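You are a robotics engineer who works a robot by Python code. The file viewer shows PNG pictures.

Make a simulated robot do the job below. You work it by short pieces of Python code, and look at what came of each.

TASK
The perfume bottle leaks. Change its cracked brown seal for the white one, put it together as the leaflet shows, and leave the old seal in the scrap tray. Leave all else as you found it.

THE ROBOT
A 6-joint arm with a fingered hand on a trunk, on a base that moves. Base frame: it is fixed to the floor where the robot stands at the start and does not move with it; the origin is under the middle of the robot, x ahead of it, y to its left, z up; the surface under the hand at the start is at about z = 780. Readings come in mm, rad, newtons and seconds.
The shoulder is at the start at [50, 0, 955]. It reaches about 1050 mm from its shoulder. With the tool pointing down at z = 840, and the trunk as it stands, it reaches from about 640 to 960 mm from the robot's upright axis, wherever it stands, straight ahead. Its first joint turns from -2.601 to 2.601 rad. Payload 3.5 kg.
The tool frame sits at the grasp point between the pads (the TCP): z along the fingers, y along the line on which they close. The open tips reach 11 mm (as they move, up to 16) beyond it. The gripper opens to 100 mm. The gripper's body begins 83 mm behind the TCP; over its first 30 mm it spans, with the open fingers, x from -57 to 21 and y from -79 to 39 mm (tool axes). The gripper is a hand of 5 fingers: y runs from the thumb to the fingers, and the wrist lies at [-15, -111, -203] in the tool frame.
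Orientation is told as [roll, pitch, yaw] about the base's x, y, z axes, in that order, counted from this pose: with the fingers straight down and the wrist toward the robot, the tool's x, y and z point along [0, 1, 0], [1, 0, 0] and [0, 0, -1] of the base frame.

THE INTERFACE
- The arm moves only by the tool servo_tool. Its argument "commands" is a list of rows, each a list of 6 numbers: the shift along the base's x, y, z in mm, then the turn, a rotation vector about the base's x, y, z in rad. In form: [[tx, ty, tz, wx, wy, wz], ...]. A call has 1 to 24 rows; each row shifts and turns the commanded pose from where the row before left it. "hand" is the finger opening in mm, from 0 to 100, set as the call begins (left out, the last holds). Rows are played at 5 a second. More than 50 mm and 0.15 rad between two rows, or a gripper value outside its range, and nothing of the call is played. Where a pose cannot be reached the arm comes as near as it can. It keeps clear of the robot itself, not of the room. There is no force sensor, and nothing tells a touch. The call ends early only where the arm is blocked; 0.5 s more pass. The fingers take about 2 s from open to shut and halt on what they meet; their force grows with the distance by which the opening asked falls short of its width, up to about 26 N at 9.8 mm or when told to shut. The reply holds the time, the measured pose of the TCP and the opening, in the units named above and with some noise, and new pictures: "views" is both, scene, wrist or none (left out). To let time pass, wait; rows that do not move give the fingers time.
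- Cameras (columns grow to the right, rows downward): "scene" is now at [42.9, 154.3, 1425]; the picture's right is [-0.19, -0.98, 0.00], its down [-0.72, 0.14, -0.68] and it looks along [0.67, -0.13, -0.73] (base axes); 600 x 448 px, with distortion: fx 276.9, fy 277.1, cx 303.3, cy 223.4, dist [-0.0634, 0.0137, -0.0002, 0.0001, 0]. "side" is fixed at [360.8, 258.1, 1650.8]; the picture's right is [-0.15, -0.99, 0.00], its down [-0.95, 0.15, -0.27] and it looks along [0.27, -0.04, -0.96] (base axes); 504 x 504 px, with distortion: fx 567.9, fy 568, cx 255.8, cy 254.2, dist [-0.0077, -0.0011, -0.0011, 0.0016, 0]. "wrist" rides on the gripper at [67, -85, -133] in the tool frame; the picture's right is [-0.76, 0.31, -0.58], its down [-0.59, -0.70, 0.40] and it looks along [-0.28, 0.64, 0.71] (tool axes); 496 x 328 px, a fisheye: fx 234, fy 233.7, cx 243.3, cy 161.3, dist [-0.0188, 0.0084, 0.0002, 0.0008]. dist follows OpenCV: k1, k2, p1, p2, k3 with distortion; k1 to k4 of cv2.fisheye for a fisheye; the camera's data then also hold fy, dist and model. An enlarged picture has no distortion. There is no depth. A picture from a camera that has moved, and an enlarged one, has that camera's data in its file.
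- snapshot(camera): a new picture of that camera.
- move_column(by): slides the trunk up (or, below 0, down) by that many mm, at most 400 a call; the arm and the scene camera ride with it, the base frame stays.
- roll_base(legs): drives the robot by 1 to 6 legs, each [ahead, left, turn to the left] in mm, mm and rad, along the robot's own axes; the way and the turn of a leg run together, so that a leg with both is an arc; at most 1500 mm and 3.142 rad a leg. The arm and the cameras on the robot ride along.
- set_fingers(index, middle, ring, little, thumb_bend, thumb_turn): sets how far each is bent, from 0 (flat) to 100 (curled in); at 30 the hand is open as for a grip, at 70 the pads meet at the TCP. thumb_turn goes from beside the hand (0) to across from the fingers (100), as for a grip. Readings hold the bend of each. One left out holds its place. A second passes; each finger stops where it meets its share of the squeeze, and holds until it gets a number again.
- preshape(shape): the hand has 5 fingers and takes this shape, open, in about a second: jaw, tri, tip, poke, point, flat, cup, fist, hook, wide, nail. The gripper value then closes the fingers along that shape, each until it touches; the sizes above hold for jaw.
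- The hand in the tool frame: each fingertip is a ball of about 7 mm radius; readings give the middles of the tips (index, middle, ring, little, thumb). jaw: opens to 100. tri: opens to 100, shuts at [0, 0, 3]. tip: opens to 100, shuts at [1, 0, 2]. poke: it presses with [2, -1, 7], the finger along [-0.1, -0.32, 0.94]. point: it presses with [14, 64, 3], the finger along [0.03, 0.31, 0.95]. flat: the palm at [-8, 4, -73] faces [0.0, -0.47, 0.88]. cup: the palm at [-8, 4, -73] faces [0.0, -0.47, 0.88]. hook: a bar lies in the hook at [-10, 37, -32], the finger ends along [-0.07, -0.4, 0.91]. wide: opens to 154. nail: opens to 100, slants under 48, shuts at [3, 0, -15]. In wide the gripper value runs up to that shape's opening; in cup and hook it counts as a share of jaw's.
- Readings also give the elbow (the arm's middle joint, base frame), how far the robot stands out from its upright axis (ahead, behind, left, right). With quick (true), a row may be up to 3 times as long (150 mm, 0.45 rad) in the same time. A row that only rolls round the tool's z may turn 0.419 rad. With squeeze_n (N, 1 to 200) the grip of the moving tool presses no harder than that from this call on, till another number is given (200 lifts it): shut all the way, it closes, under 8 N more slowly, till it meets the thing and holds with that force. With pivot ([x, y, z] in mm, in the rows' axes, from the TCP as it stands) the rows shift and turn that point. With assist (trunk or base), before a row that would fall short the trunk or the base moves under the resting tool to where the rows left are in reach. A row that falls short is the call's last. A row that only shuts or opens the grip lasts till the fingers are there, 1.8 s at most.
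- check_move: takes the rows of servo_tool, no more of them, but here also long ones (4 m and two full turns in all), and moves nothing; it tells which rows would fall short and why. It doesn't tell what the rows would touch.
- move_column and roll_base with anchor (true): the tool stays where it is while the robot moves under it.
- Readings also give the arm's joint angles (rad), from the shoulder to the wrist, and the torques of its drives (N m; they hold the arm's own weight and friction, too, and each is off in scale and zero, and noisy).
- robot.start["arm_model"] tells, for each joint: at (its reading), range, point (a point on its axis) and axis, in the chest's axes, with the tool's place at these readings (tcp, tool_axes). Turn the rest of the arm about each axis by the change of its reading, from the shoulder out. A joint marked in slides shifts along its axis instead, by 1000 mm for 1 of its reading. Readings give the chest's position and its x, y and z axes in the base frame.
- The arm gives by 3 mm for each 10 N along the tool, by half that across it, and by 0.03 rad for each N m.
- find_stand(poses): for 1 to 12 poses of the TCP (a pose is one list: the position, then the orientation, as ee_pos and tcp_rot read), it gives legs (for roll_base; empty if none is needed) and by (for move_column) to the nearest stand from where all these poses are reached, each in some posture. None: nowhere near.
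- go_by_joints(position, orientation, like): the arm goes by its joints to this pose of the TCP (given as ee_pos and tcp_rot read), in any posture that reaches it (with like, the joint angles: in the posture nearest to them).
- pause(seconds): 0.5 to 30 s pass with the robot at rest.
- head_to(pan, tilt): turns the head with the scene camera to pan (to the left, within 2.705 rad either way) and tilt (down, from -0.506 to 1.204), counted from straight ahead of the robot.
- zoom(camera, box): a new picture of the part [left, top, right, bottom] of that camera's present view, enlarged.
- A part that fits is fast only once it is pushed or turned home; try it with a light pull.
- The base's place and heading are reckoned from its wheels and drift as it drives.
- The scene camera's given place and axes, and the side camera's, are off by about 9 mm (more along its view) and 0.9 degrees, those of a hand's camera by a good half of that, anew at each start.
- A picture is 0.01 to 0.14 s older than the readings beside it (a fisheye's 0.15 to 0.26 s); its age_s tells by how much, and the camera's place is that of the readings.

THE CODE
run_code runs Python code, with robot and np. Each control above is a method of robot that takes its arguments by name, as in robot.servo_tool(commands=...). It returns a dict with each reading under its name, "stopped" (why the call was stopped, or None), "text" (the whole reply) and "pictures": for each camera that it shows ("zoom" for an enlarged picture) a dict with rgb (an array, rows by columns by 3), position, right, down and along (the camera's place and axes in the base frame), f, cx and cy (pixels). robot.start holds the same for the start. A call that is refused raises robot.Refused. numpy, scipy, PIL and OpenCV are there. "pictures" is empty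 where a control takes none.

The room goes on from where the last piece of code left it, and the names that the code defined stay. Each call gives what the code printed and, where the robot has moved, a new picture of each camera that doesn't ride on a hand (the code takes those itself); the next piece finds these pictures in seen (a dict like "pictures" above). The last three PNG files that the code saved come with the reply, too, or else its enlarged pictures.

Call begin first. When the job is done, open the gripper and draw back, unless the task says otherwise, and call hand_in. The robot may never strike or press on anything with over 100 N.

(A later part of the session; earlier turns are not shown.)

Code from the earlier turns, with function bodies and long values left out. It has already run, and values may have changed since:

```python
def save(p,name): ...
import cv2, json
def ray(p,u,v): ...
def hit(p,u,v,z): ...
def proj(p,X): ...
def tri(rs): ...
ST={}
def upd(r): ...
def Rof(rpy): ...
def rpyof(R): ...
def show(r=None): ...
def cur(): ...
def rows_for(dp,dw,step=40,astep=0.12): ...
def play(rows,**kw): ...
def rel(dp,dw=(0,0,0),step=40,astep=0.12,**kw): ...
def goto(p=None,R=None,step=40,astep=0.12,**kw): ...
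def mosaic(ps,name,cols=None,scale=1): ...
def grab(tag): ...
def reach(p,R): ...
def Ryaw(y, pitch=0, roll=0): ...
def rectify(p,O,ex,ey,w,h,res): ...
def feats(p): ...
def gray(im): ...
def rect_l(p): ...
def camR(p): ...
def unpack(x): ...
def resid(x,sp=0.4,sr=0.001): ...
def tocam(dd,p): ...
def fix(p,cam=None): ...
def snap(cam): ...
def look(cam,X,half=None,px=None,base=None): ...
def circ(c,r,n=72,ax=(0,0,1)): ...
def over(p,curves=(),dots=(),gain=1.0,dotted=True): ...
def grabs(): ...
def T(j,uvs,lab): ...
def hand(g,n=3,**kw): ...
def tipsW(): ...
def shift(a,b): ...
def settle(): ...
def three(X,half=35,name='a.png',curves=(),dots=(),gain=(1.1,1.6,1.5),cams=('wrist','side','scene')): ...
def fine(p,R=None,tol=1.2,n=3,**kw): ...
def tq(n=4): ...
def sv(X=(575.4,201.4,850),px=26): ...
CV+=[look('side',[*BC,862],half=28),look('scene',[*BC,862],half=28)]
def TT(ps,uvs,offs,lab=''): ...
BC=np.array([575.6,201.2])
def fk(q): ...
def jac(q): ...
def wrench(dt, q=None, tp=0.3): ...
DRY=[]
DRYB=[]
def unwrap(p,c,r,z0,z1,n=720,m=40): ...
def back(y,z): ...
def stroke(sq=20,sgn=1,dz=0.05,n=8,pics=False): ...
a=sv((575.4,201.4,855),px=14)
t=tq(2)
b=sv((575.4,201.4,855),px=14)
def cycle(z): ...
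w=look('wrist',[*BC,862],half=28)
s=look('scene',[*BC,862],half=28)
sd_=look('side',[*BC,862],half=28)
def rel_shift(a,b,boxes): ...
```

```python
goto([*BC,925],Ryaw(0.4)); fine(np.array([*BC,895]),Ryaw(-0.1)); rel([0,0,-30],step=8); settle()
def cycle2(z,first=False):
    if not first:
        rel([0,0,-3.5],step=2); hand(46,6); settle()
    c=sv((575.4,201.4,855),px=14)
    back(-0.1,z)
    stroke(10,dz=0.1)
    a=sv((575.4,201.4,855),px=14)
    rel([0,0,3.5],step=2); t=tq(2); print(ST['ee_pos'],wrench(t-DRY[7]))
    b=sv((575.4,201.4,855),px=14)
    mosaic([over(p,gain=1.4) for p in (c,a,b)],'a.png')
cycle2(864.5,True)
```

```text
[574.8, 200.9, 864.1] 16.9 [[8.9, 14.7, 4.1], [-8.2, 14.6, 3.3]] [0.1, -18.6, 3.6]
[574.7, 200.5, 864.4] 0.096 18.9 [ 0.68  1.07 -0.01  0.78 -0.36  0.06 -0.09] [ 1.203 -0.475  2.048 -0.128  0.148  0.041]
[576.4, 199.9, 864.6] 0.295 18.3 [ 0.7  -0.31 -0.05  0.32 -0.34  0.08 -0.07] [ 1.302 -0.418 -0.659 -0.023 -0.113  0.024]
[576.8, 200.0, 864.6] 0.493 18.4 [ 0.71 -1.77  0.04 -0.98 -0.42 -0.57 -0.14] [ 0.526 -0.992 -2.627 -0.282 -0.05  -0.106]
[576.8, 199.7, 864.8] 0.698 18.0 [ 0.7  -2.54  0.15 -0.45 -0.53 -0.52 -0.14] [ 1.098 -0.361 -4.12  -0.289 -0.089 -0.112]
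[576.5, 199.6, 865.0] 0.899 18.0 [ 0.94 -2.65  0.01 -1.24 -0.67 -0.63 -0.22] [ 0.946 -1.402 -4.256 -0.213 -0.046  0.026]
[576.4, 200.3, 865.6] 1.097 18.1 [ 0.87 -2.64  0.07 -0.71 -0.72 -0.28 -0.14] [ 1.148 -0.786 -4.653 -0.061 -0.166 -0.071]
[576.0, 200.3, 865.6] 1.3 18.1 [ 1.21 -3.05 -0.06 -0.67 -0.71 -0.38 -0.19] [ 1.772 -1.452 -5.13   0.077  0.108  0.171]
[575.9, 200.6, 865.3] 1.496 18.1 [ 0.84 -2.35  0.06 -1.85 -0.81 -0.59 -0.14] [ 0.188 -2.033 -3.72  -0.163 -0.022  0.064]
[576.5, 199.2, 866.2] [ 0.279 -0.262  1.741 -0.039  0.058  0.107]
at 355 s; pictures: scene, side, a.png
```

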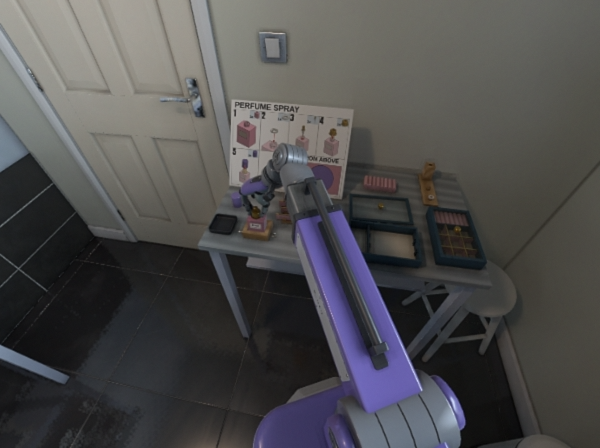

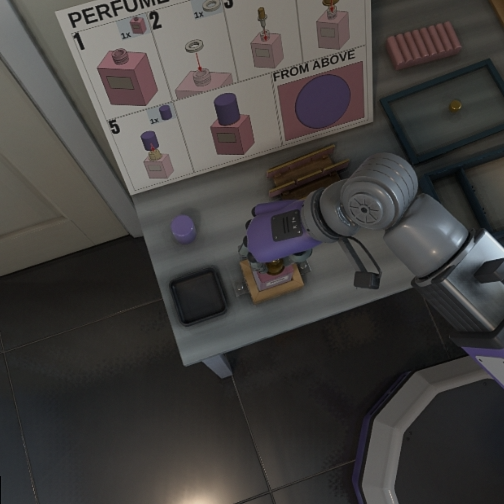

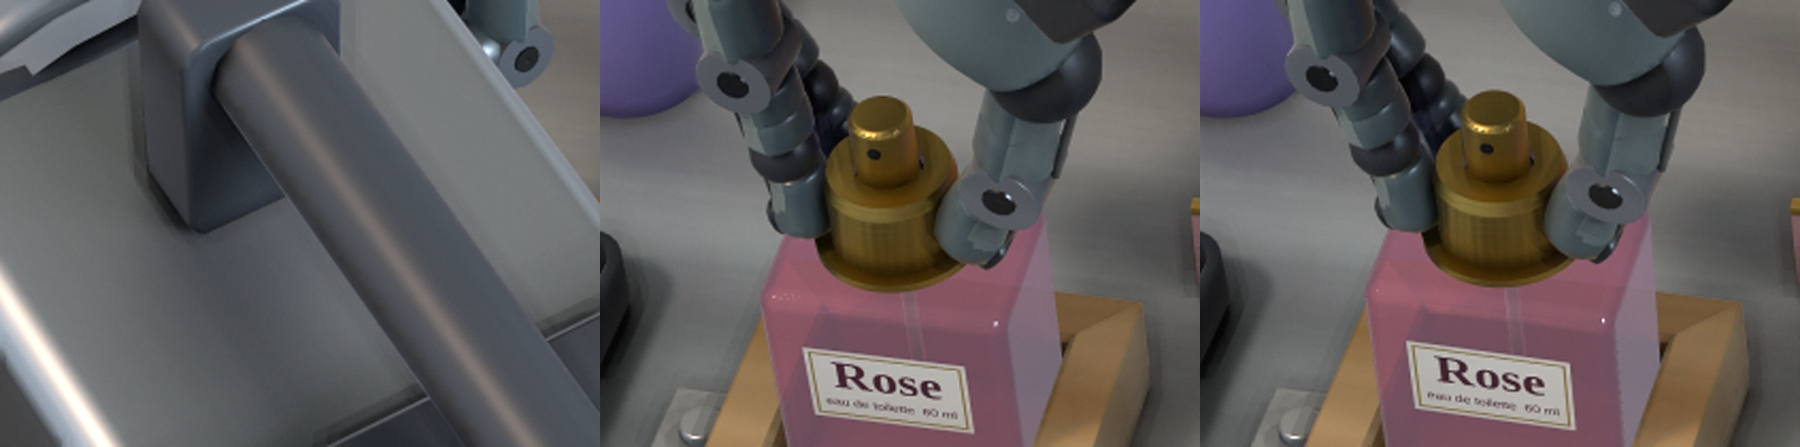

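```python
def cycle2(z,first=False):
    if not first:
        rel([0,0,-2.5],step=2); hand(46,6); settle()
    c=sv((575.4,201.4,855),px=14)
    back(-0.1,z)
    stroke(10,dz=0.2)
    a=sv((575.4,201.4,855),px=14)
    rel([0,0,3],step=1.5); t=tq(2); print(ST['ee_pos'],wrench(t-DRY[7]))
    b=sv((575.4,201.4,855),px=14)
    mosaic([over(p,gain=1.4) for p in (c,a,b)],'a.png')
cycle2(865)
```

```text
[577.4, 202.7, 863.5] 19.7 [[8.0, 13.1, 3.4], [-7.1, 15.1, 3.8]] [-0.9, -21.3, 2.6]
[577.9, 203.2, 864.1] 0.099 19.9 [ 0.47  1.06  0.05  0.65 -0.25  0.21 -0.06] [ 0.958 -0.362  1.755  0.019  0.062  0.107]
[578.7, 202.4, 866.4] 0.299 18.2 [ 0.55 -0.68 -0.07 -0.56 -0.25 -0.03 -0.08] [ 0.617 -0.828 -1.317  0.055 -0.179  0.05 ]
[576.6, 202.8, 865.3] 0.494 17.8 [ 0.61  0.32  0.08  0.74 -0.45  0.15 -0.08] [ 1.171 -0.159  0.482 -0.149 -0.147 -0.06 ]
[577.7, 202.4, 865.8] 0.698 17.7 [ 0.56  0.56  0.08  0.75 -0.34  0.26 -0.08] [ 1.089 -0.216  0.763 -0.049 -0.133 -0.01 ]
[577.9, 202.7, 866.1] 0.898 17.7 [ 0.43  0.53  0.05  0.85 -0.24  0.29 -0.09] [ 1.022 -0.022  0.669 -0.023 -0.117  0.016]
[577.4, 203.0, 866.4] 1.096 17.8 [ 0.32  0.18  0.09  0.8  -0.29  0.38 -0.02] [ 0.796  0.406 -0.139 -0.017 -0.259 -0.167]
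[577.6, 203.0, 866.6] 1.3 17.7 [ 0.56 -0.25  0.02  1.01 -0.26  0.3  -0.11] [ 1.462  0.126 -0.767  0.06  -0.089  0.026]
[576.8, 203.7, 866.5] 1.499 16.3 [ 0.39  0.37  0.08  0.73 -0.2   0.24 -0.12] [ 0.899 -0.062  0.354 -0.022 -0.129  0.018]
[578.6, 203.4, 868.7] [ 0.651  0.582  2.192  0.046 -0.012  0.096]
at 380 s; pictures: scene, side, a.png
```

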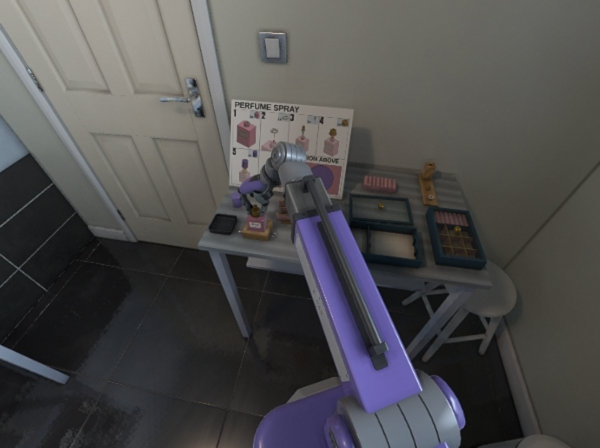

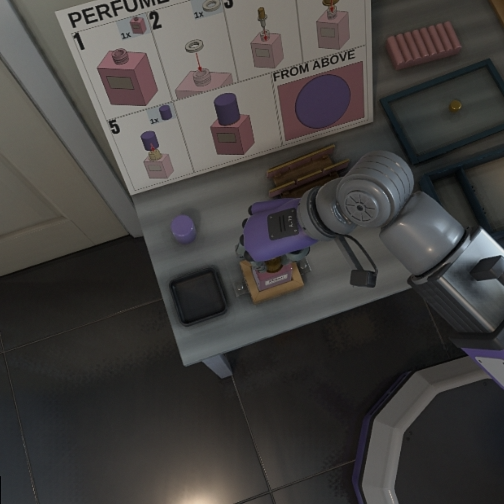

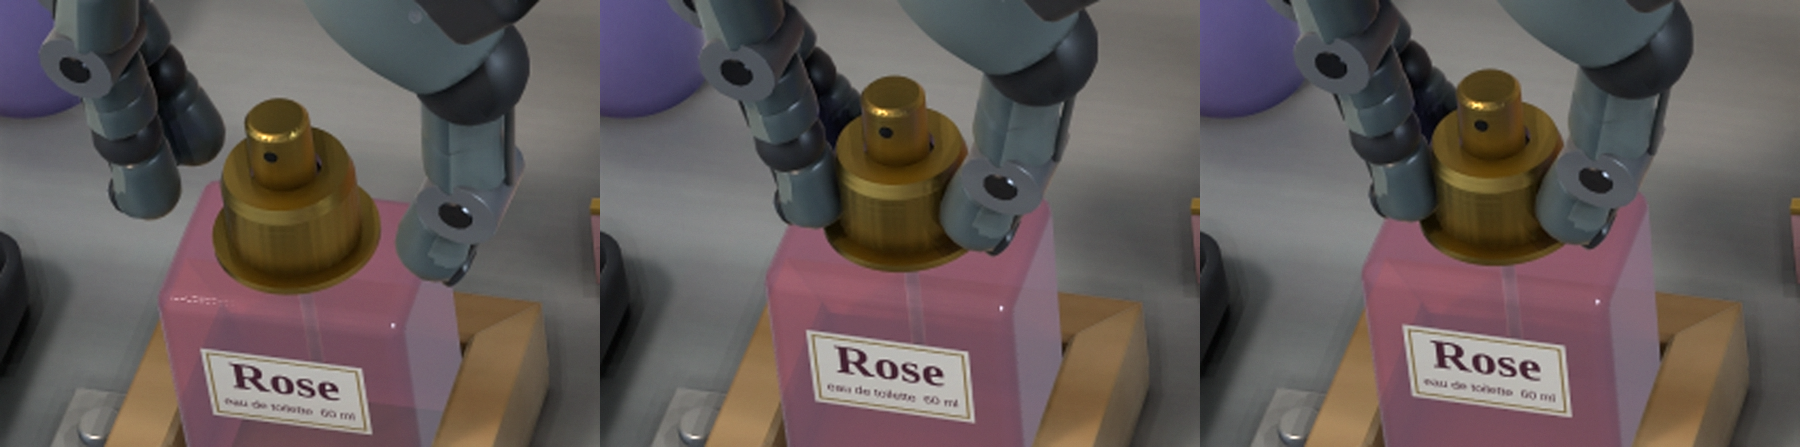

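```python
rel([-1.5,-1.5,-2],step=2)
cycle2(865.5)
```

```text
[574.7, 202.2, 864.8] 16.8 [[7.8, 15.1, 3.3], [-9.0, 14.9, 3.6]] [0.3, -19.7, 3.7]
[576.4, 201.1, 867.1] 0.093 18.0 [ 0.02  2.49  0.09  1.33 -0.21  0.39 -0.03] [ 0.414  0.175  4.252 -0.003  0.14   0.104]
[576.1, 201.3, 867.1] 0.294 18.2 [ 0.12  0.84 -0.06  0.83 -0.09  0.21 -0.02] [ 0.58   0.211  1.399 -0.015  0.056  0.052]
[573.7, 202.5, 867.7] 0.492 18.3 [ 0.03  2.13  0.    0.63 -0.18  0.27 -0.03] [-0.126 -0.221  3.74  -0.107  0.001 -0.001]
[575.7, 202.9, 868.6] 0.692 19.3 [-0.06  0.9  -0.04  0.97 -0.02  0.32 -0.03] [ 0.438  0.507  1.375 -0.007 -0.044  0.042]
[574.3, 202.6, 868.1] 0.896 19.3 [-0.1   1.88  0.12  0.9   0.03  0.34 -0.01] [-0.004  0.238  3.175 -0.094 -0.036 -0.009]
[573.8, 202.0, 868.4] 1.093 19.3 [-0.22  0.46  0.15  0.6   0.03  0.27  0.03] [ 0.     0.746  0.528  0.002 -0.137 -0.098]
[575.8, 202.1, 869.5] 1.297 19.3 [ 0.2   0.2   0.04  0.64  0.03  0.2  -0.05] [0.702 0.123 0.167 0.111 0.004 0.067]
[575.2, 200.5, 867.2] 1.495 19.3 [ 0.16  0.68  0.    0.13  0.02  0.03 -0.06] [ 0.142 -0.392  1.161 -0.009 -0.017  0.062]
[575.2, 200.8, 870.6] [ 0.586  0.5    2.175 -0.015  0.018  0.097]
at 407 s; pictures: scene, side, a.png
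```

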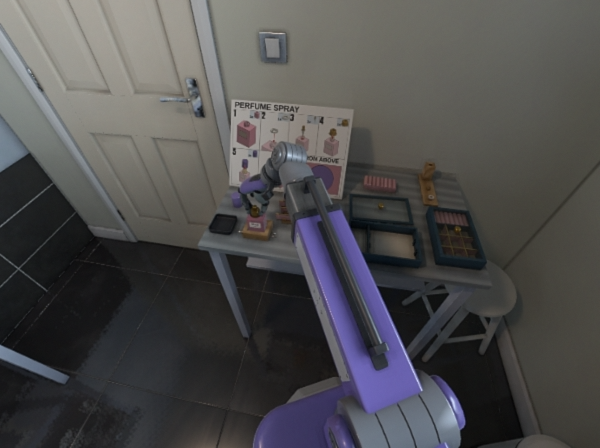

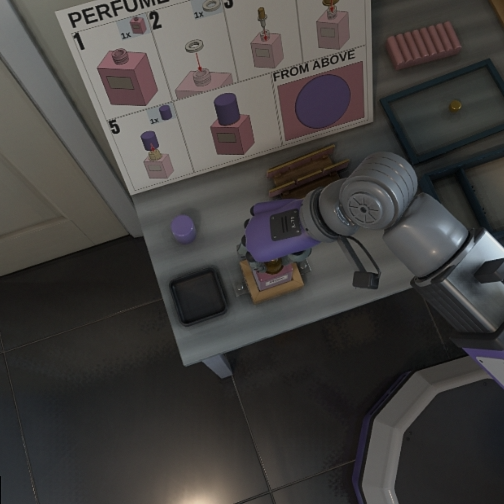

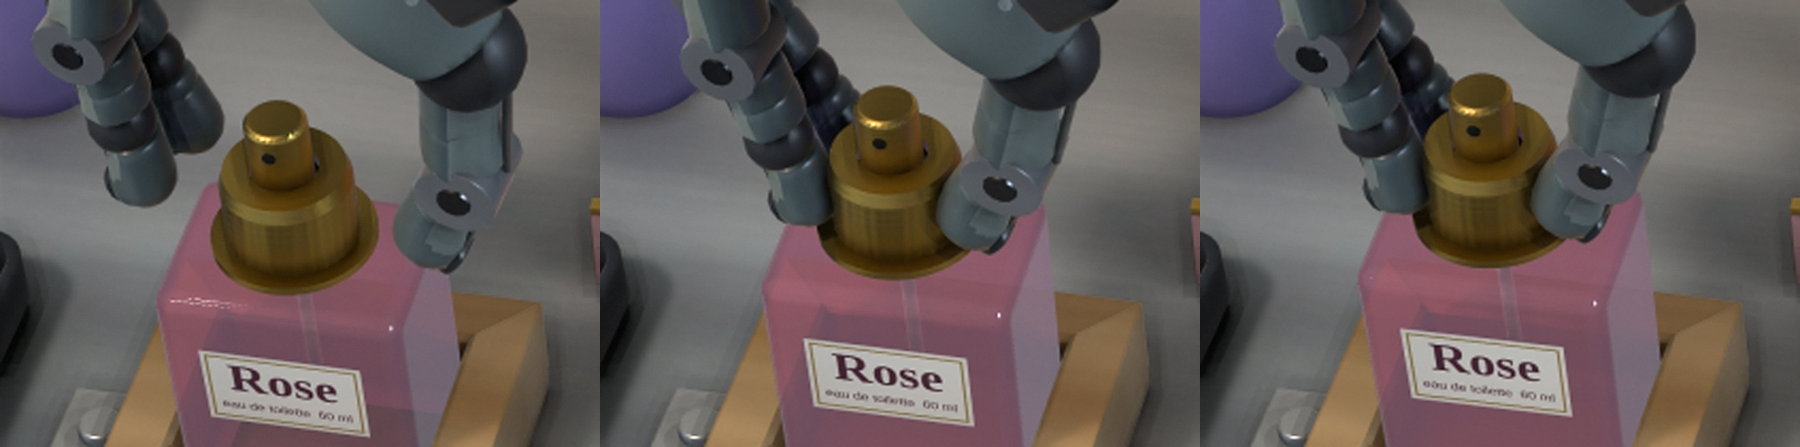

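```python
def gauge(p=None):
    p=p or look('scene',[*BC,862],half=28)
    r=rel_shift(CV[4],p,[(245,115,325,165),(240,295,370,332),(205,370,375,440)])
    print('gauge',[tuple(map(float,x)) for x in r],'rise vs head %.2f, vs label %.2f'%((r[0][1]-r[1][1])/3.545,(r[2][1]-r[1][1])/3.545)); return p
rel([0,0,-4],step=2); hand(46,6); settle(); g1=gauge()
back(-0.1,866)
stroke(10,dz=0.1)
a=gauge()
rel([0,0,3],step=1.5); t=tq(2); print(ST['ee_pos'],wrench(t-DRY[7]))
b=gauge()
mosaic([over(p,gain=1.4) for p in (g1,a,b)],'a.png')
```

```text
gauge [(-3.18, 1.07, 0.69), (-4.06, -10.85, 0.98), (0.76, 0.96, 0.93)] rise vs head 3.36, vs label 3.33
[575.7, 201.5, 866.7] 17.6 [[8.0, 15.1, 3.8], [-8.8, 14.1, 3.4]] [0.5, -20.7, 3.6]
[575.5, 201.6, 866.1] 0.104 16.4 [-0.32  0.32  0.02  0.74  0.16  0.09 -0.04] [ 0.058  0.714  0.628 -0.047  0.156  0.065]
[575.7, 201.3, 866.3] 0.296 19.2 [-0.17 -1.94 -0.1  -0.67  0.16 -0.27 -0.09] [-0.096  0.174 -3.278 -0.025 -0.047  0.054]
[575.6, 201.5, 866.4] 0.504 19.6 [ 0.19  0.09  0.01  0.14 -0.19 -0.03 -0.06] [ 0.279 -0.136  0.252 -0.126 -0.039 -0.026]
[574.0, 201.1, 866.8] 0.7 19.2 [-0.42 -2.41  0.09 -2.04  0.18 -0.79 -0.11] [-1.232 -0.529 -3.661 -0.073  0.128  0.112]
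[575.3, 201.8, 866.1] 0.9 19.2 [ 0.13 -1.96 -0.03 -2.17 -0.13 -0.71 -0.13] [-0.775 -1.408 -2.961 -0.03   0.065  0.118]
[575.4, 202.2, 866.4] 1.101 18.9 [ 0.01 -0.2   0.11 -0.65 -0.18 -0.01 -0.02] [-0.473 -0.286 -0.494 -0.027 -0.203 -0.12 ]
[575.1, 202.8, 866.7] 1.302 19.1 [ 0.7  -0.78 -0.04  1.   -0.34  0.21 -0.1 ] [ 1.747  0.057 -1.578  0.043 -0.019  0.04 ]
[574.7, 203.0, 866.3] 1.503 19.1 [ 0.8  -2.28  0.12 -0.27 -0.68 -0.11 -0.17] [ 1.324 -0.709 -4.03   0.003 -0.05   0.064]
gauge [(0.02, -0.82, 0.5), (-1.78, -14.18, 0.96), (3.27, -0.92, 0.91)] rise vs head 3.77, vs label 3.74
[575.2, 201.3, 868.1] [ 0.42   0.155  1.923  0.019 -0.     0.082]
gauge [(8.25, -6.31, 0.5), (4.41, -18.98, 0.96), (4.83, -4.98, 0.93)] rise vs head 3.57, vs label 3.95
at 432 s; pictures: scene, side, a.png
```

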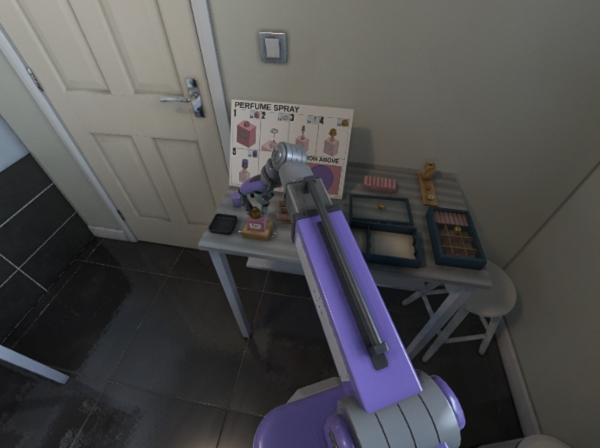

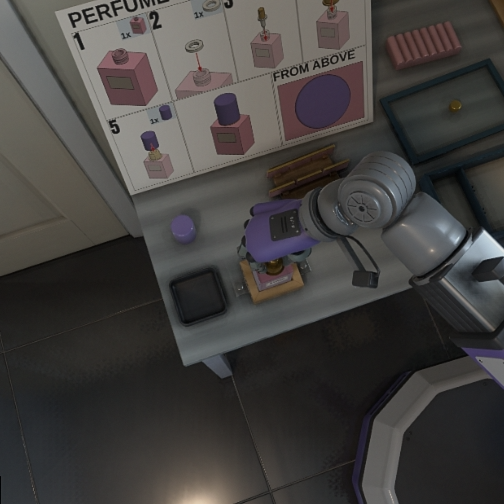

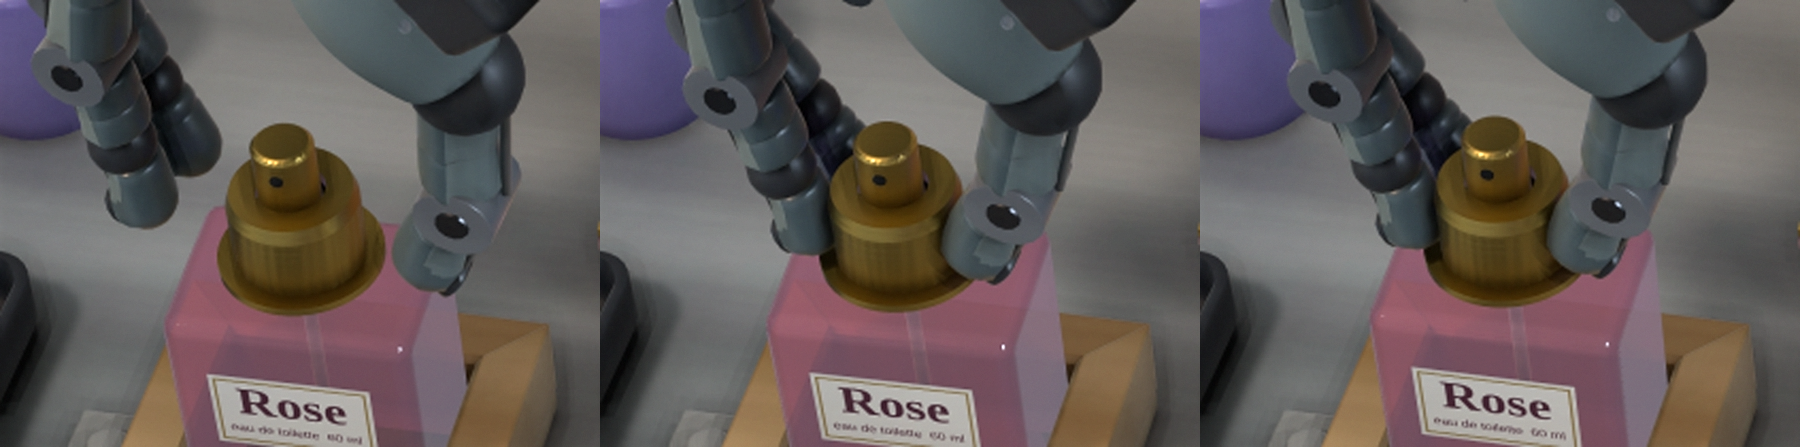

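```python
def gauge(p=None,pr=True):
    p=p or look('scene',[*BC,862],half=28)
    r=rel_shift(CV[4],p,[(245,115,325,165),(240,295,370,332),(205,370,375,440)])
    a,b=(r[0][1]-r[1][1])/3.545,(r[2][1]-r[1][1])/3.545
    if pr: print('gauge',[tuple(map(float,x)) for x in r],'rise vs head %.2f, vs label %.2f'%(a,b))
    p['rise']=b; p['bottle']=-r[2][1]/3.545; return p
def qstroke(sq,sgn,dz):
    hand(0,8,squeeze_n=sq); r=rel([0,0,dz],[0,0,1.6*sgn],astep=0.07); t=tq(1); print('  ',ST['ee_pos'],ST['finger_gap'],wrench(t-(DRY if sgn>0 else DRYB)[7]))
for k in range(2):
    rel([0,0,-3],step=2); hand(46,6); settle(); g1=gauge()
    back(-0.1,863+g1['rise'])
    qstroke(10,1,0.9)
    a=gauge()
    rel([0,0,3.5],step=1.5); t=tq(2); print(ST['ee_pos'],wrench(t-DRY[7]))
    b=gauge()
    if b['rise']-a['rise']>1 or b['bottle']<0.5: break
mosaic([over(p,gain=1.4) for p in (g1,a,b)],'a.png')
```

```text
gauge [(-2.71, 0.07, 0.69), (-4.26, -13.49, 0.98), (1.93, 0.03, 0.9)] rise vs head 3.83, vs label 3.81
   [574.9, 201.3, 867.2] 21.1 [ 1.577 -1.27  -4.667 -0.167  0.102  0.141]
gauge [(7.19, -9.1, 0.5), (3.73, -23.22, 0.96), (4.97, -6.96, 0.96)] rise vs head 3.98, vs label 4.59
[576.0, 201.4, 868.5] [ 0.435 -0.117  2.042 -0.093  0.034  0.099]
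gauge [(10.89, -15.78, 0.5), (6.64, -28.98, 0.95), (5.23, -11.81, 0.92)] rise vs head 3.72, vs label 4.84
gauge [(0.13, -1.55, 0.68), (-1.23, -17.2, 0.98), (2.36, -2.31, 0.98)] rise vs head 4.41, vs label 4.20
   [576.4, 202.1, 867.1] 18.5 [ 1.414 -0.16  -0.695 -0.026 -0.028  0.047]
gauge [(9.1, -17.32, 0.49), (4.98, -31.96, 0.95), (4.71, -12.07, 0.91)] rise vs head 4.13, vs label 5.61
[577.6, 200.3, 869.8] [ 0.591  0.116  2.202 -0.054  0.043  0.126]
gauge [(11.15, -26.21, 0.49), (6.26, -40.29, 0.95), (4.75, -20.03, 0.9)] rise vs head 3.97, vs label 5.72
at 469 s; pictures: scene, side, a.png
```

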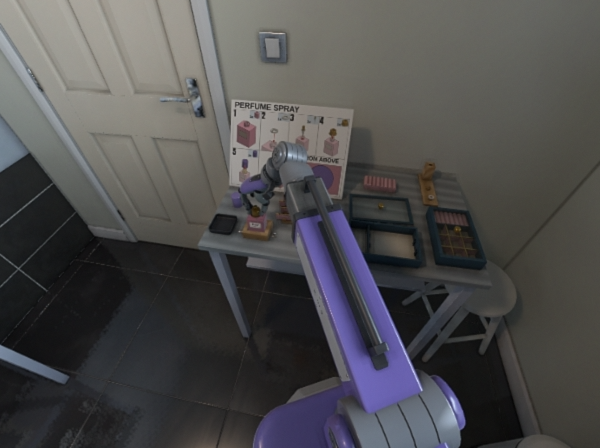

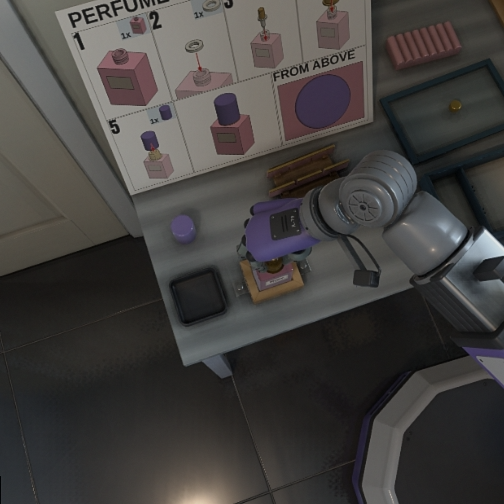

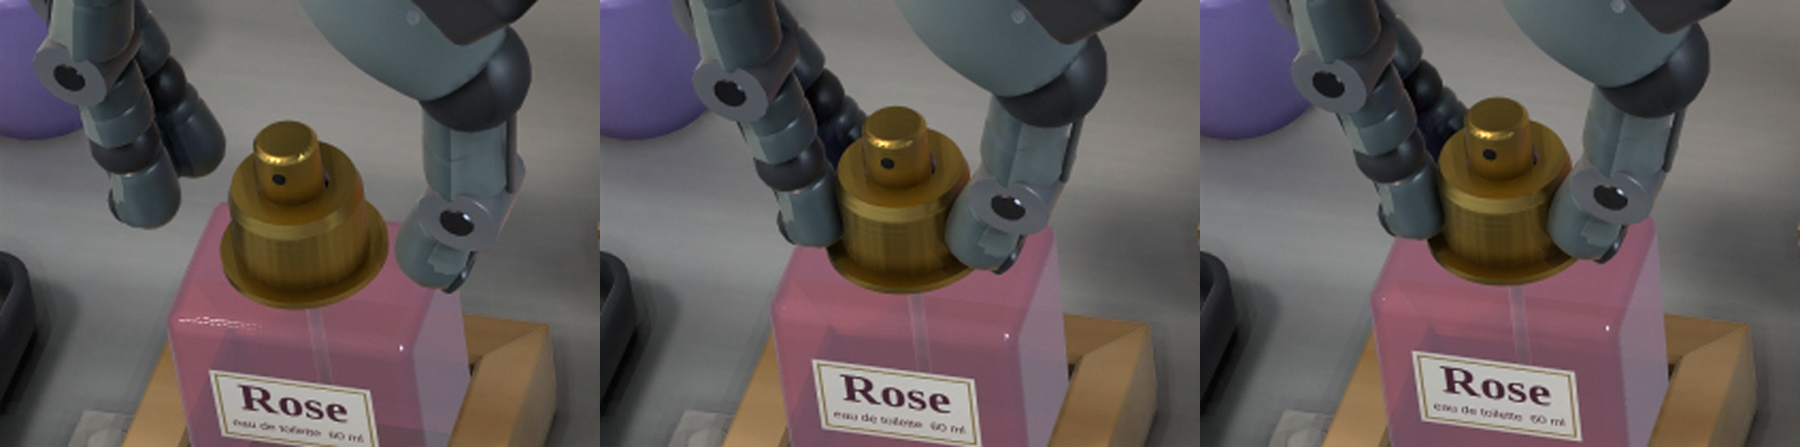

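```python
rel([-1.5,0.5,-4.5],step=1.5); hand(46,6); settle(); g1=gauge()
w=look('wrist',[*BC,860],half=30)
mosaic([over(p,gain=1.4) for p in (g1,w)],'a.png')
```

```text
gauge [(-1.99, 0.75, 0.63), (-3.4, -16.64, 0.98), (2.08, 0.3, 0.93)] rise vs head 4.91, vs label 4.78
at 473 s; pictures: scene, side, a.png
```

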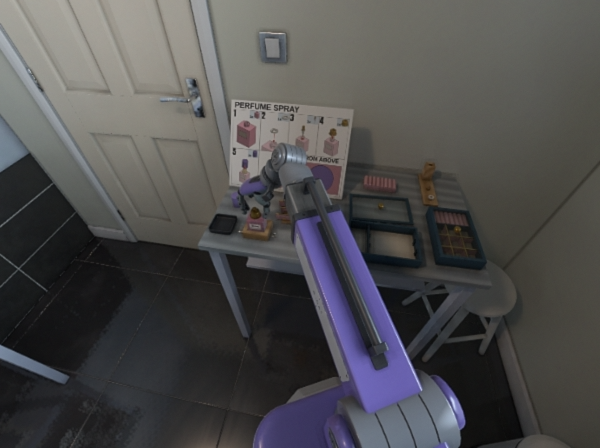

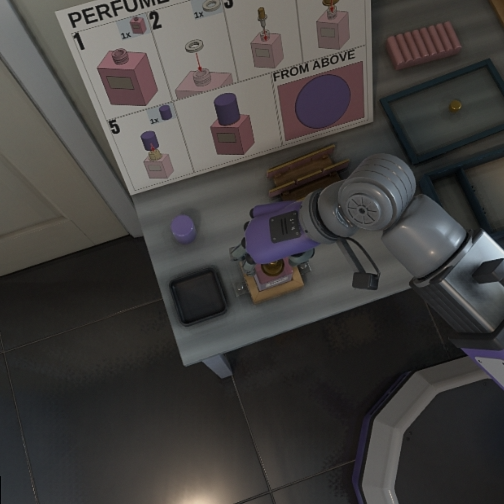

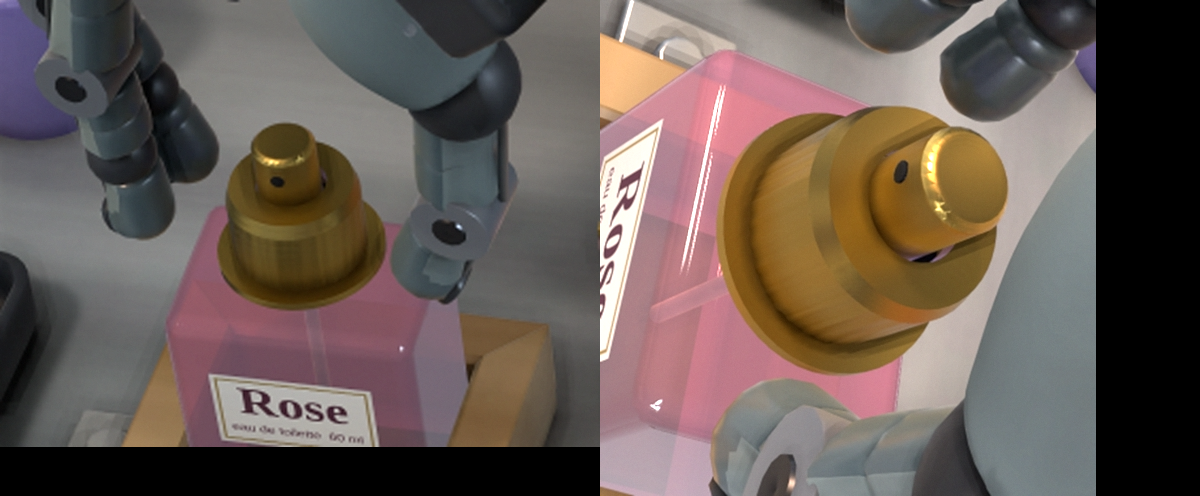

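```python
for k in range(3):
    if k: 
        rel([0,0,-3],step=2); hand(46,6); settle(); g1=gauge()
    back(-0.1,862.5+g1['rise'])
    qstroke(8,1,0.6)
    a=gauge()
    rel([0,0,3.5],step=1.5); t=tq(2); print(ST['ee_pos'],wrench(t-DRY[7]))
    b=gauge()
    if b['rise']-a['rise']>1 or b['bottle']<0.5: break
mosaic([over(p,gain=1.4) for p in (g1,a,b)],'a.png')
```

```text
[574.2, 202.5, 869.3] 15.6 [ 2.502  0.328 -4.617 -0.081  0.066  0.136]
gauge [(2.07, -10.12, 0.48), (-0.41, -27.6, 0.95), (3.37, -6.95, 0.91)] rise vs head 4.93, vs label 5.83
[577.5, 202.1, 871.9] [ 0.543  0.455  2.54  -0.076  0.055  0.101]
gauge [(9.02, -26.67, 0.48), (3.56, -42.3, 0.95), (2.35, -19.84, 0.89)] rise vs head 4.41, vs label 6.34
gauge [(-3.07, -0.83, 0.69), (-5.09, -19.48, 0.98), (-0.51, -1.12, 0.96)] rise vs head 5.26, vs label 5.18
   [577.3, 201.1, 868.2] 18.3 [ 0.522 -1.746 -3.565 -0.192  0.067  0.085]
gauge [(10.3, -4.68, 0.5), (5.72, -24.7, 0.96), (6.16, -4.45, 0.96)] rise vs head 5.65, vs label 5.71
[577.5, 200.4, 869.1] [ 0.379  0.039  2.329 -0.036  0.002  0.072]
gauge [(14.11, -17.11, 0.49), (7.39, -35.31, 0.95), (6.11, -13.27, 0.92)] rise vs head 5.13, vs label 6.22
gauge [(-2.55, -0.15, 0.7), (-5.04, -20.56, 0.98), (0.73, -0.12, 0.95)] rise vs head 5.76, vs label 5.77
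   [574.7, 201.7, 869.7] 26.7 [ 0.99   0.292 -0.597  0.038  0.061  0.069]
gauge [(-2.91, -7.42, 0.51), (-5.57, -29.39, 0.96), (-1.19, -4.28, 0.93)] rise vs head 6.20, vs label 7.08
[574.7, 200.6, 872.8] [ 0.591  0.4   -0.288 -0.001  0.096  0.101]
gauge [(-3.01, -4.04, 0.46), (-7.19, -38.79, 0.95), (-1.95, -0.05, 0.95)] rise vs head 9.80, vs label 10.93
at 525 s; pictures: scene, side, a.png
```

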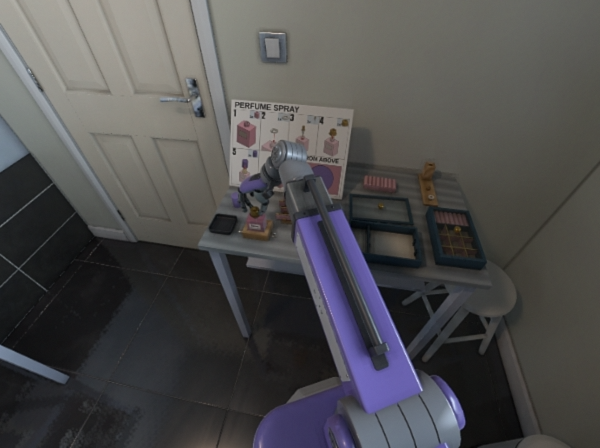

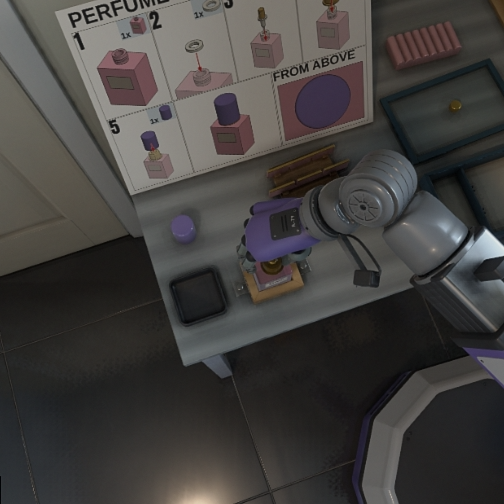

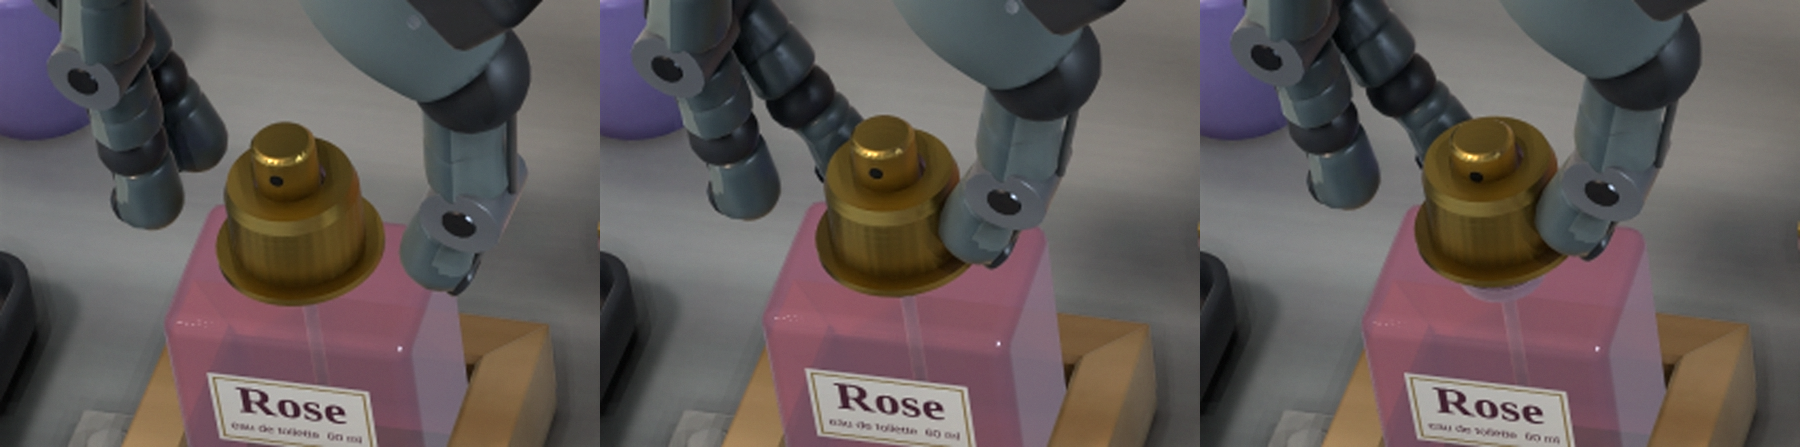

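```python
print(ST['fingertips'],ST['bend'])
hand(0,6,squeeze_n=12); settle(); print(ST['fingertips'],ST['bend'],ST['finger_gap'])
ps=three([*BC,868],half=32)
```

```text
[[7.5, 29.9, 3.9], [-8.5, 15.4, 4.5], [-22.5, -18.8, -54.6], [-31.6, -17.0, -63.1], [0.5, -19.3, 3.4]] [52.0, 63.0, 100.0, 100.0, 61.0, 100.0]
[[7.3, 24.4, 4.0], [-10.2, 15.6, 3.3], [-22.5, -18.8, -54.6], [-31.6, -17.0, -63.1], [0.5, -17.1, 2.8]] [57.0, 63.0, 100.0, 100.0, 62.0, 100.0] 23.5
at 527 s; pictures: scene, side, a.png
```

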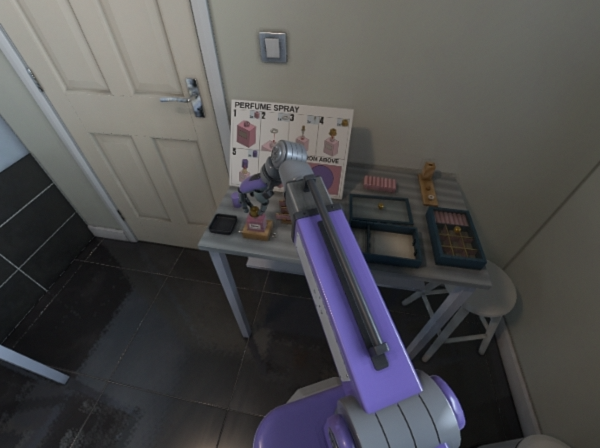

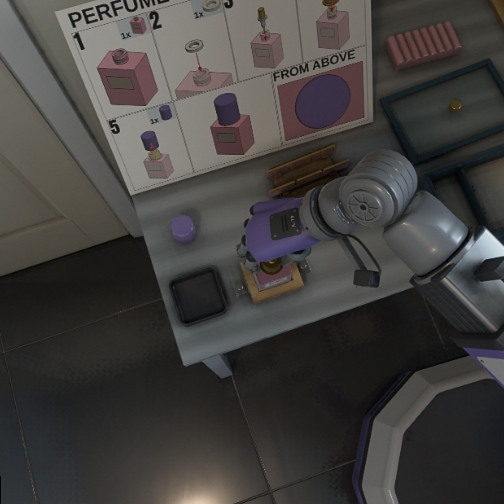

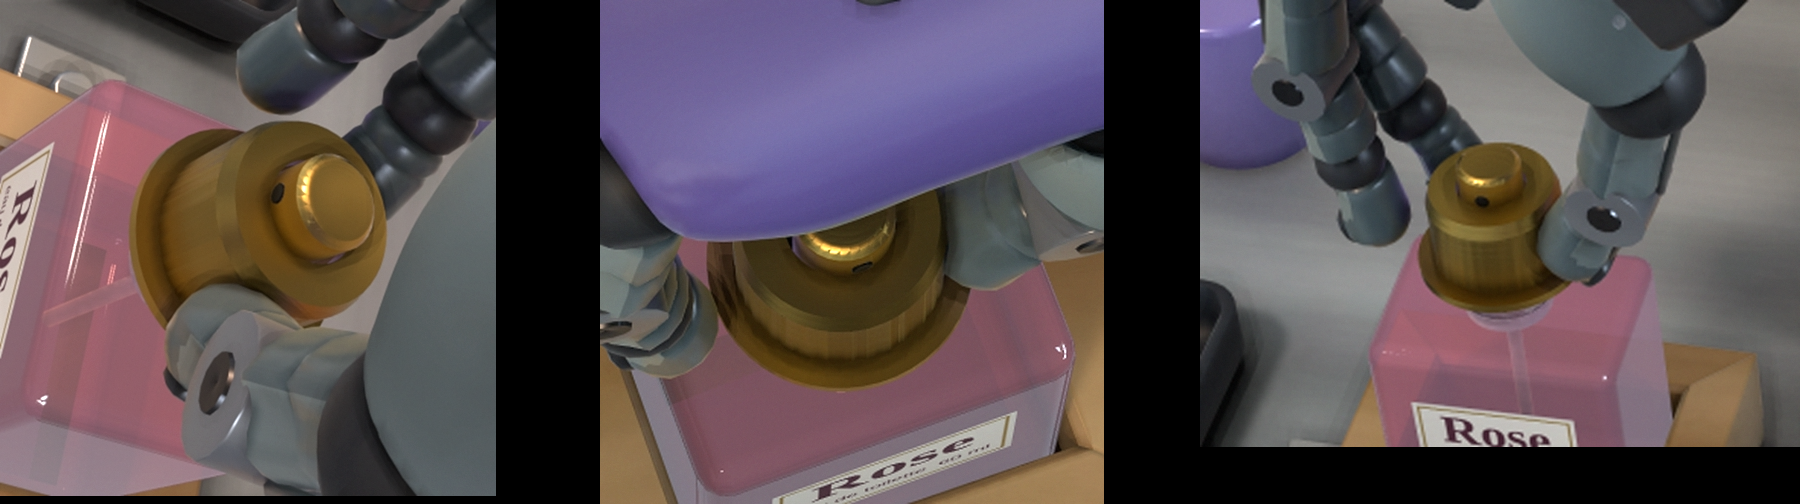

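```python
rel([0.5,-1,-3.5],step=1.2); t=tq(2); print(ST['ee_pos'],wrench(t-DRY[7]))
hand(44,6); settle(); g=gauge()
fine(np.array([*BC,869]),Ryaw(1.5),tol=1.0)
hand(0,8,squeeze_n=14); settle(); print(ST['ee_pos'],ST['fingertips'],ST['finger_gap'])
ps=three([*BC,868],half=32)
```

```text
[576.0, 201.6, 870.3] [ 0.835  0.276 -1.746  0.029  0.033  0.065]
gauge [(-6.9, -4.2, 0.7), (-10.91, -23.35, 0.97), (-4.5, -1.69, 0.97)] rise vs head 5.40, vs label 6.11
[574.7, 200.2, 869.5] [[8.8, 16.4, 4.1], [-9.5, 13.0, 3.2], [-22.7, -20.5, -53.4], [-32.3, -16.9, -61.8], [0.0, -17.9, 2.0]] 17.9
at 539 s; pictures: scene, side, a.png
```

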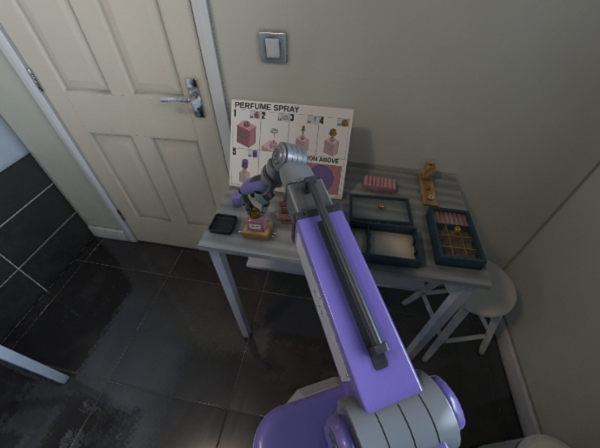

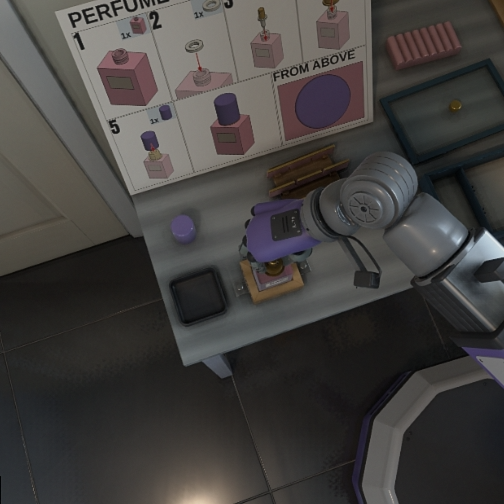

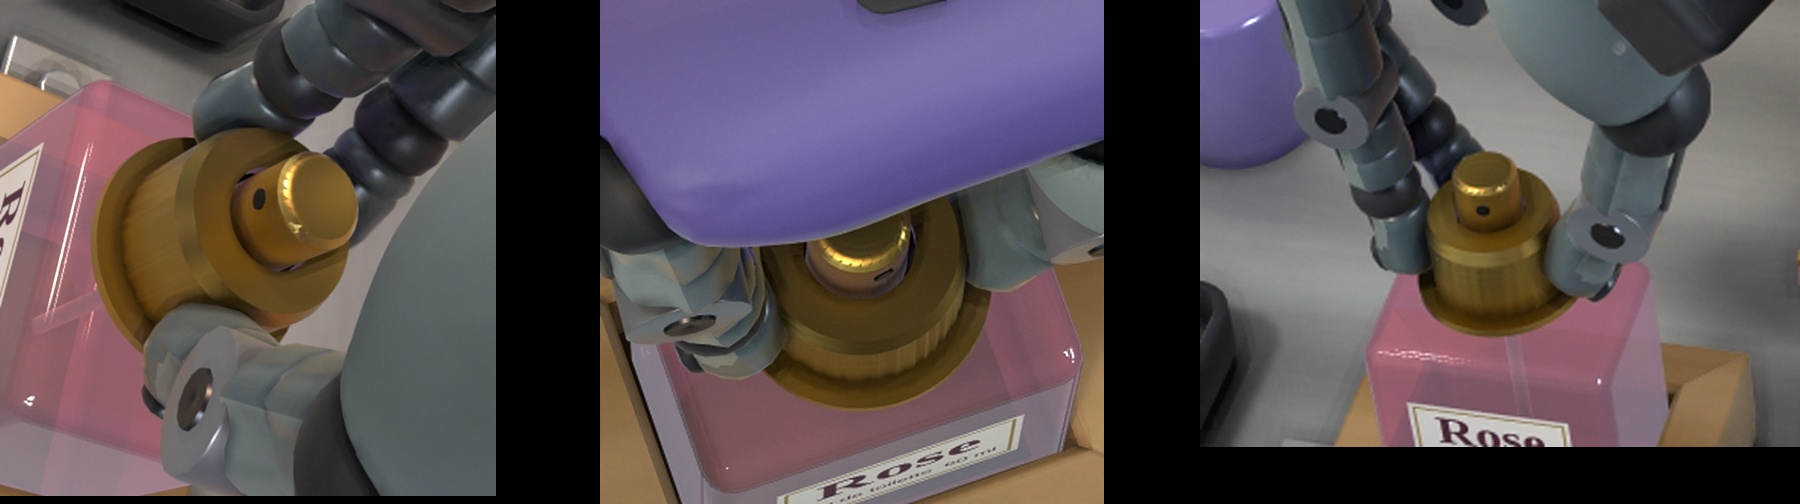

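```python
ims=[]
for dz in (4,4,5):
    rel([0,0,dz],step=1.5); t=tq(1); print(ST['ee_pos'],wrench(t-DRY[7])); g=gauge(); ims.append(g)
    if g['bottle']>1.5: break
mosaic([over(p,gain=1.4) for p in ims],'a.png')
```

```text
[575.4, 200.6, 871.7] [ 0.78   0.552 -1.102  0.065  0.132  0.119]
gauge [(-2.21, 0.37, 0.4), (-8.86, -29.21, 0.96), (1.06, 1.52, 0.96)] rise vs head 8.34, vs label 8.67
[575.3, 201.0, 875.9] [ 0.907  0.843 -0.662 -0.073  0.169  0.157]
gauge [(-1.25, 3.26, 0.54), (-8.48, -39.77, 0.94), (1.04, 1.54, 0.96)] rise vs head 12.14, vs label 11.65
[575.5, 200.5, 880.9] [ 1.289  1.081 -1.318 -0.038  0.242  0.182]
gauge [(97.36, 193.0, 0.37), (-10.98, -59.78, 0.95), (1.04, 1.54, 0.96)] rise vs head 71.31, vs label 17.30
at 544 s; pictures: scene, side, a.png
```

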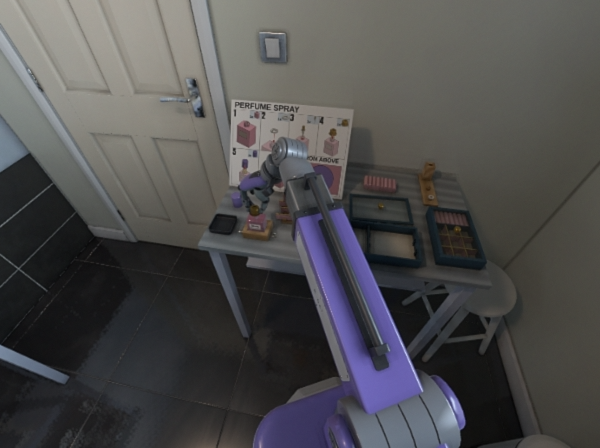

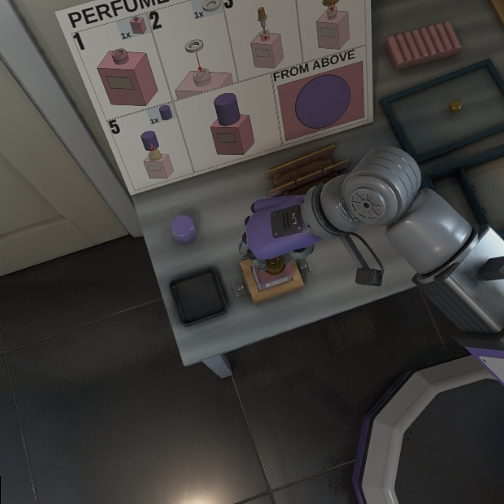

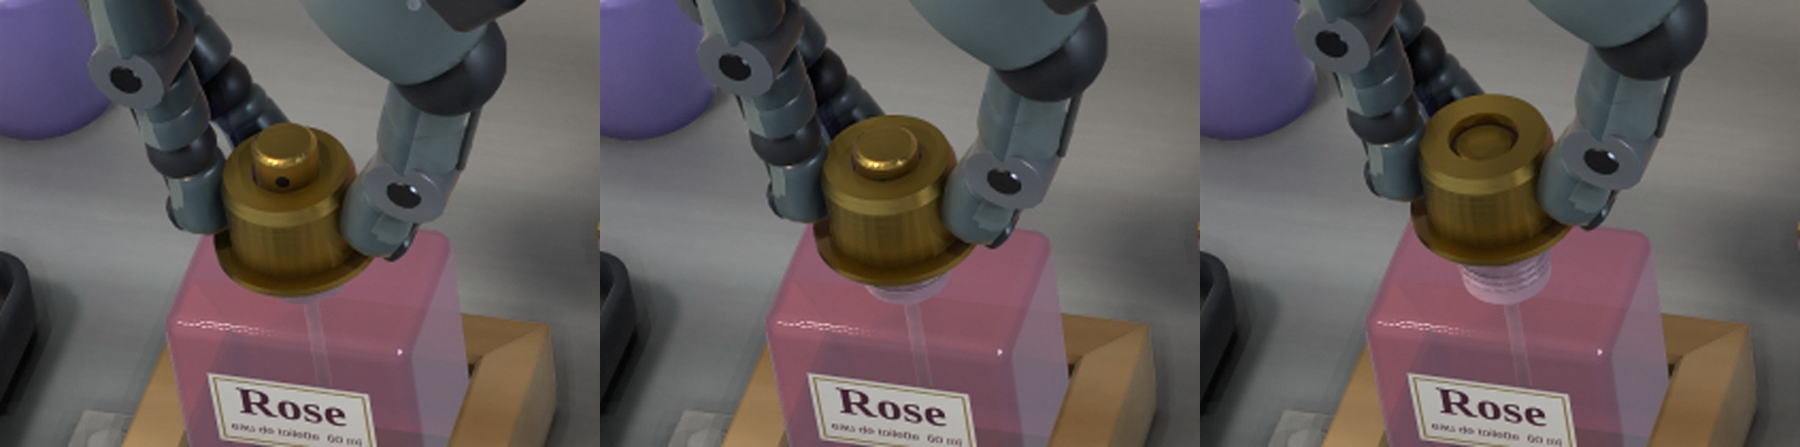

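```python
rel([0,0,22],step=3); rel([0,0,22],step=10); settle()
p,R=cur()
ps=three(p+[0,0,-20],half=40,name='b.png',curves=[circ(p+[0,0,4.8],12,24),circ(p+[0,0,-14],17,36)])
COLP=np.array([672,252.])
goto([*COLP,925],Ryaw(1.2),step=25); goto([*COLP,812],step=20); settle(); goto([*COLP,800],step=4); t1=tq(3); show()
for i in range(9):
    rel([0,0,-1]); t=tq(2); w=wrench(t-t1); print(ST['ee_pos'],w[:3])
    if w[2]<-1.5: break
p,R=cur()
ps=three(p+[0,0,-5],half=40,curves=[circ([p[0],p[1],781],17)])
```

```text
t 554.3 pos [672.9, 251.9, 800.1] rot [0.0, 0.002, 1.196] gap 18.3 stopped None
  q [-0.024, 1.651, 0.0, 0.131, 0.347, -1.1, -0.6] tq [0.52, 25.15, 0.81, 1.88, 0.64, 0.86, 0.13] trunk [-450.0, 260.0]
[671.2, 251.5, 797.3] [-0.01  -0.015  0.054]
[672.7, 251.0, 797.7] [-0.13  -0.048  0.058]
[672.7, 251.0, 797.7] [ 0.091 -0.172 -0.051]
[670.3, 253.1, 795.0] [-0.215 -0.272 -0.107]
[671.4, 250.1, 793.6] [-0.376 -0.34   0.084]
[671.1, 249.8, 793.1] [-0.741 -0.855 -2.896]
at 563 s; pictures: scene, side, b.png, a.png
```

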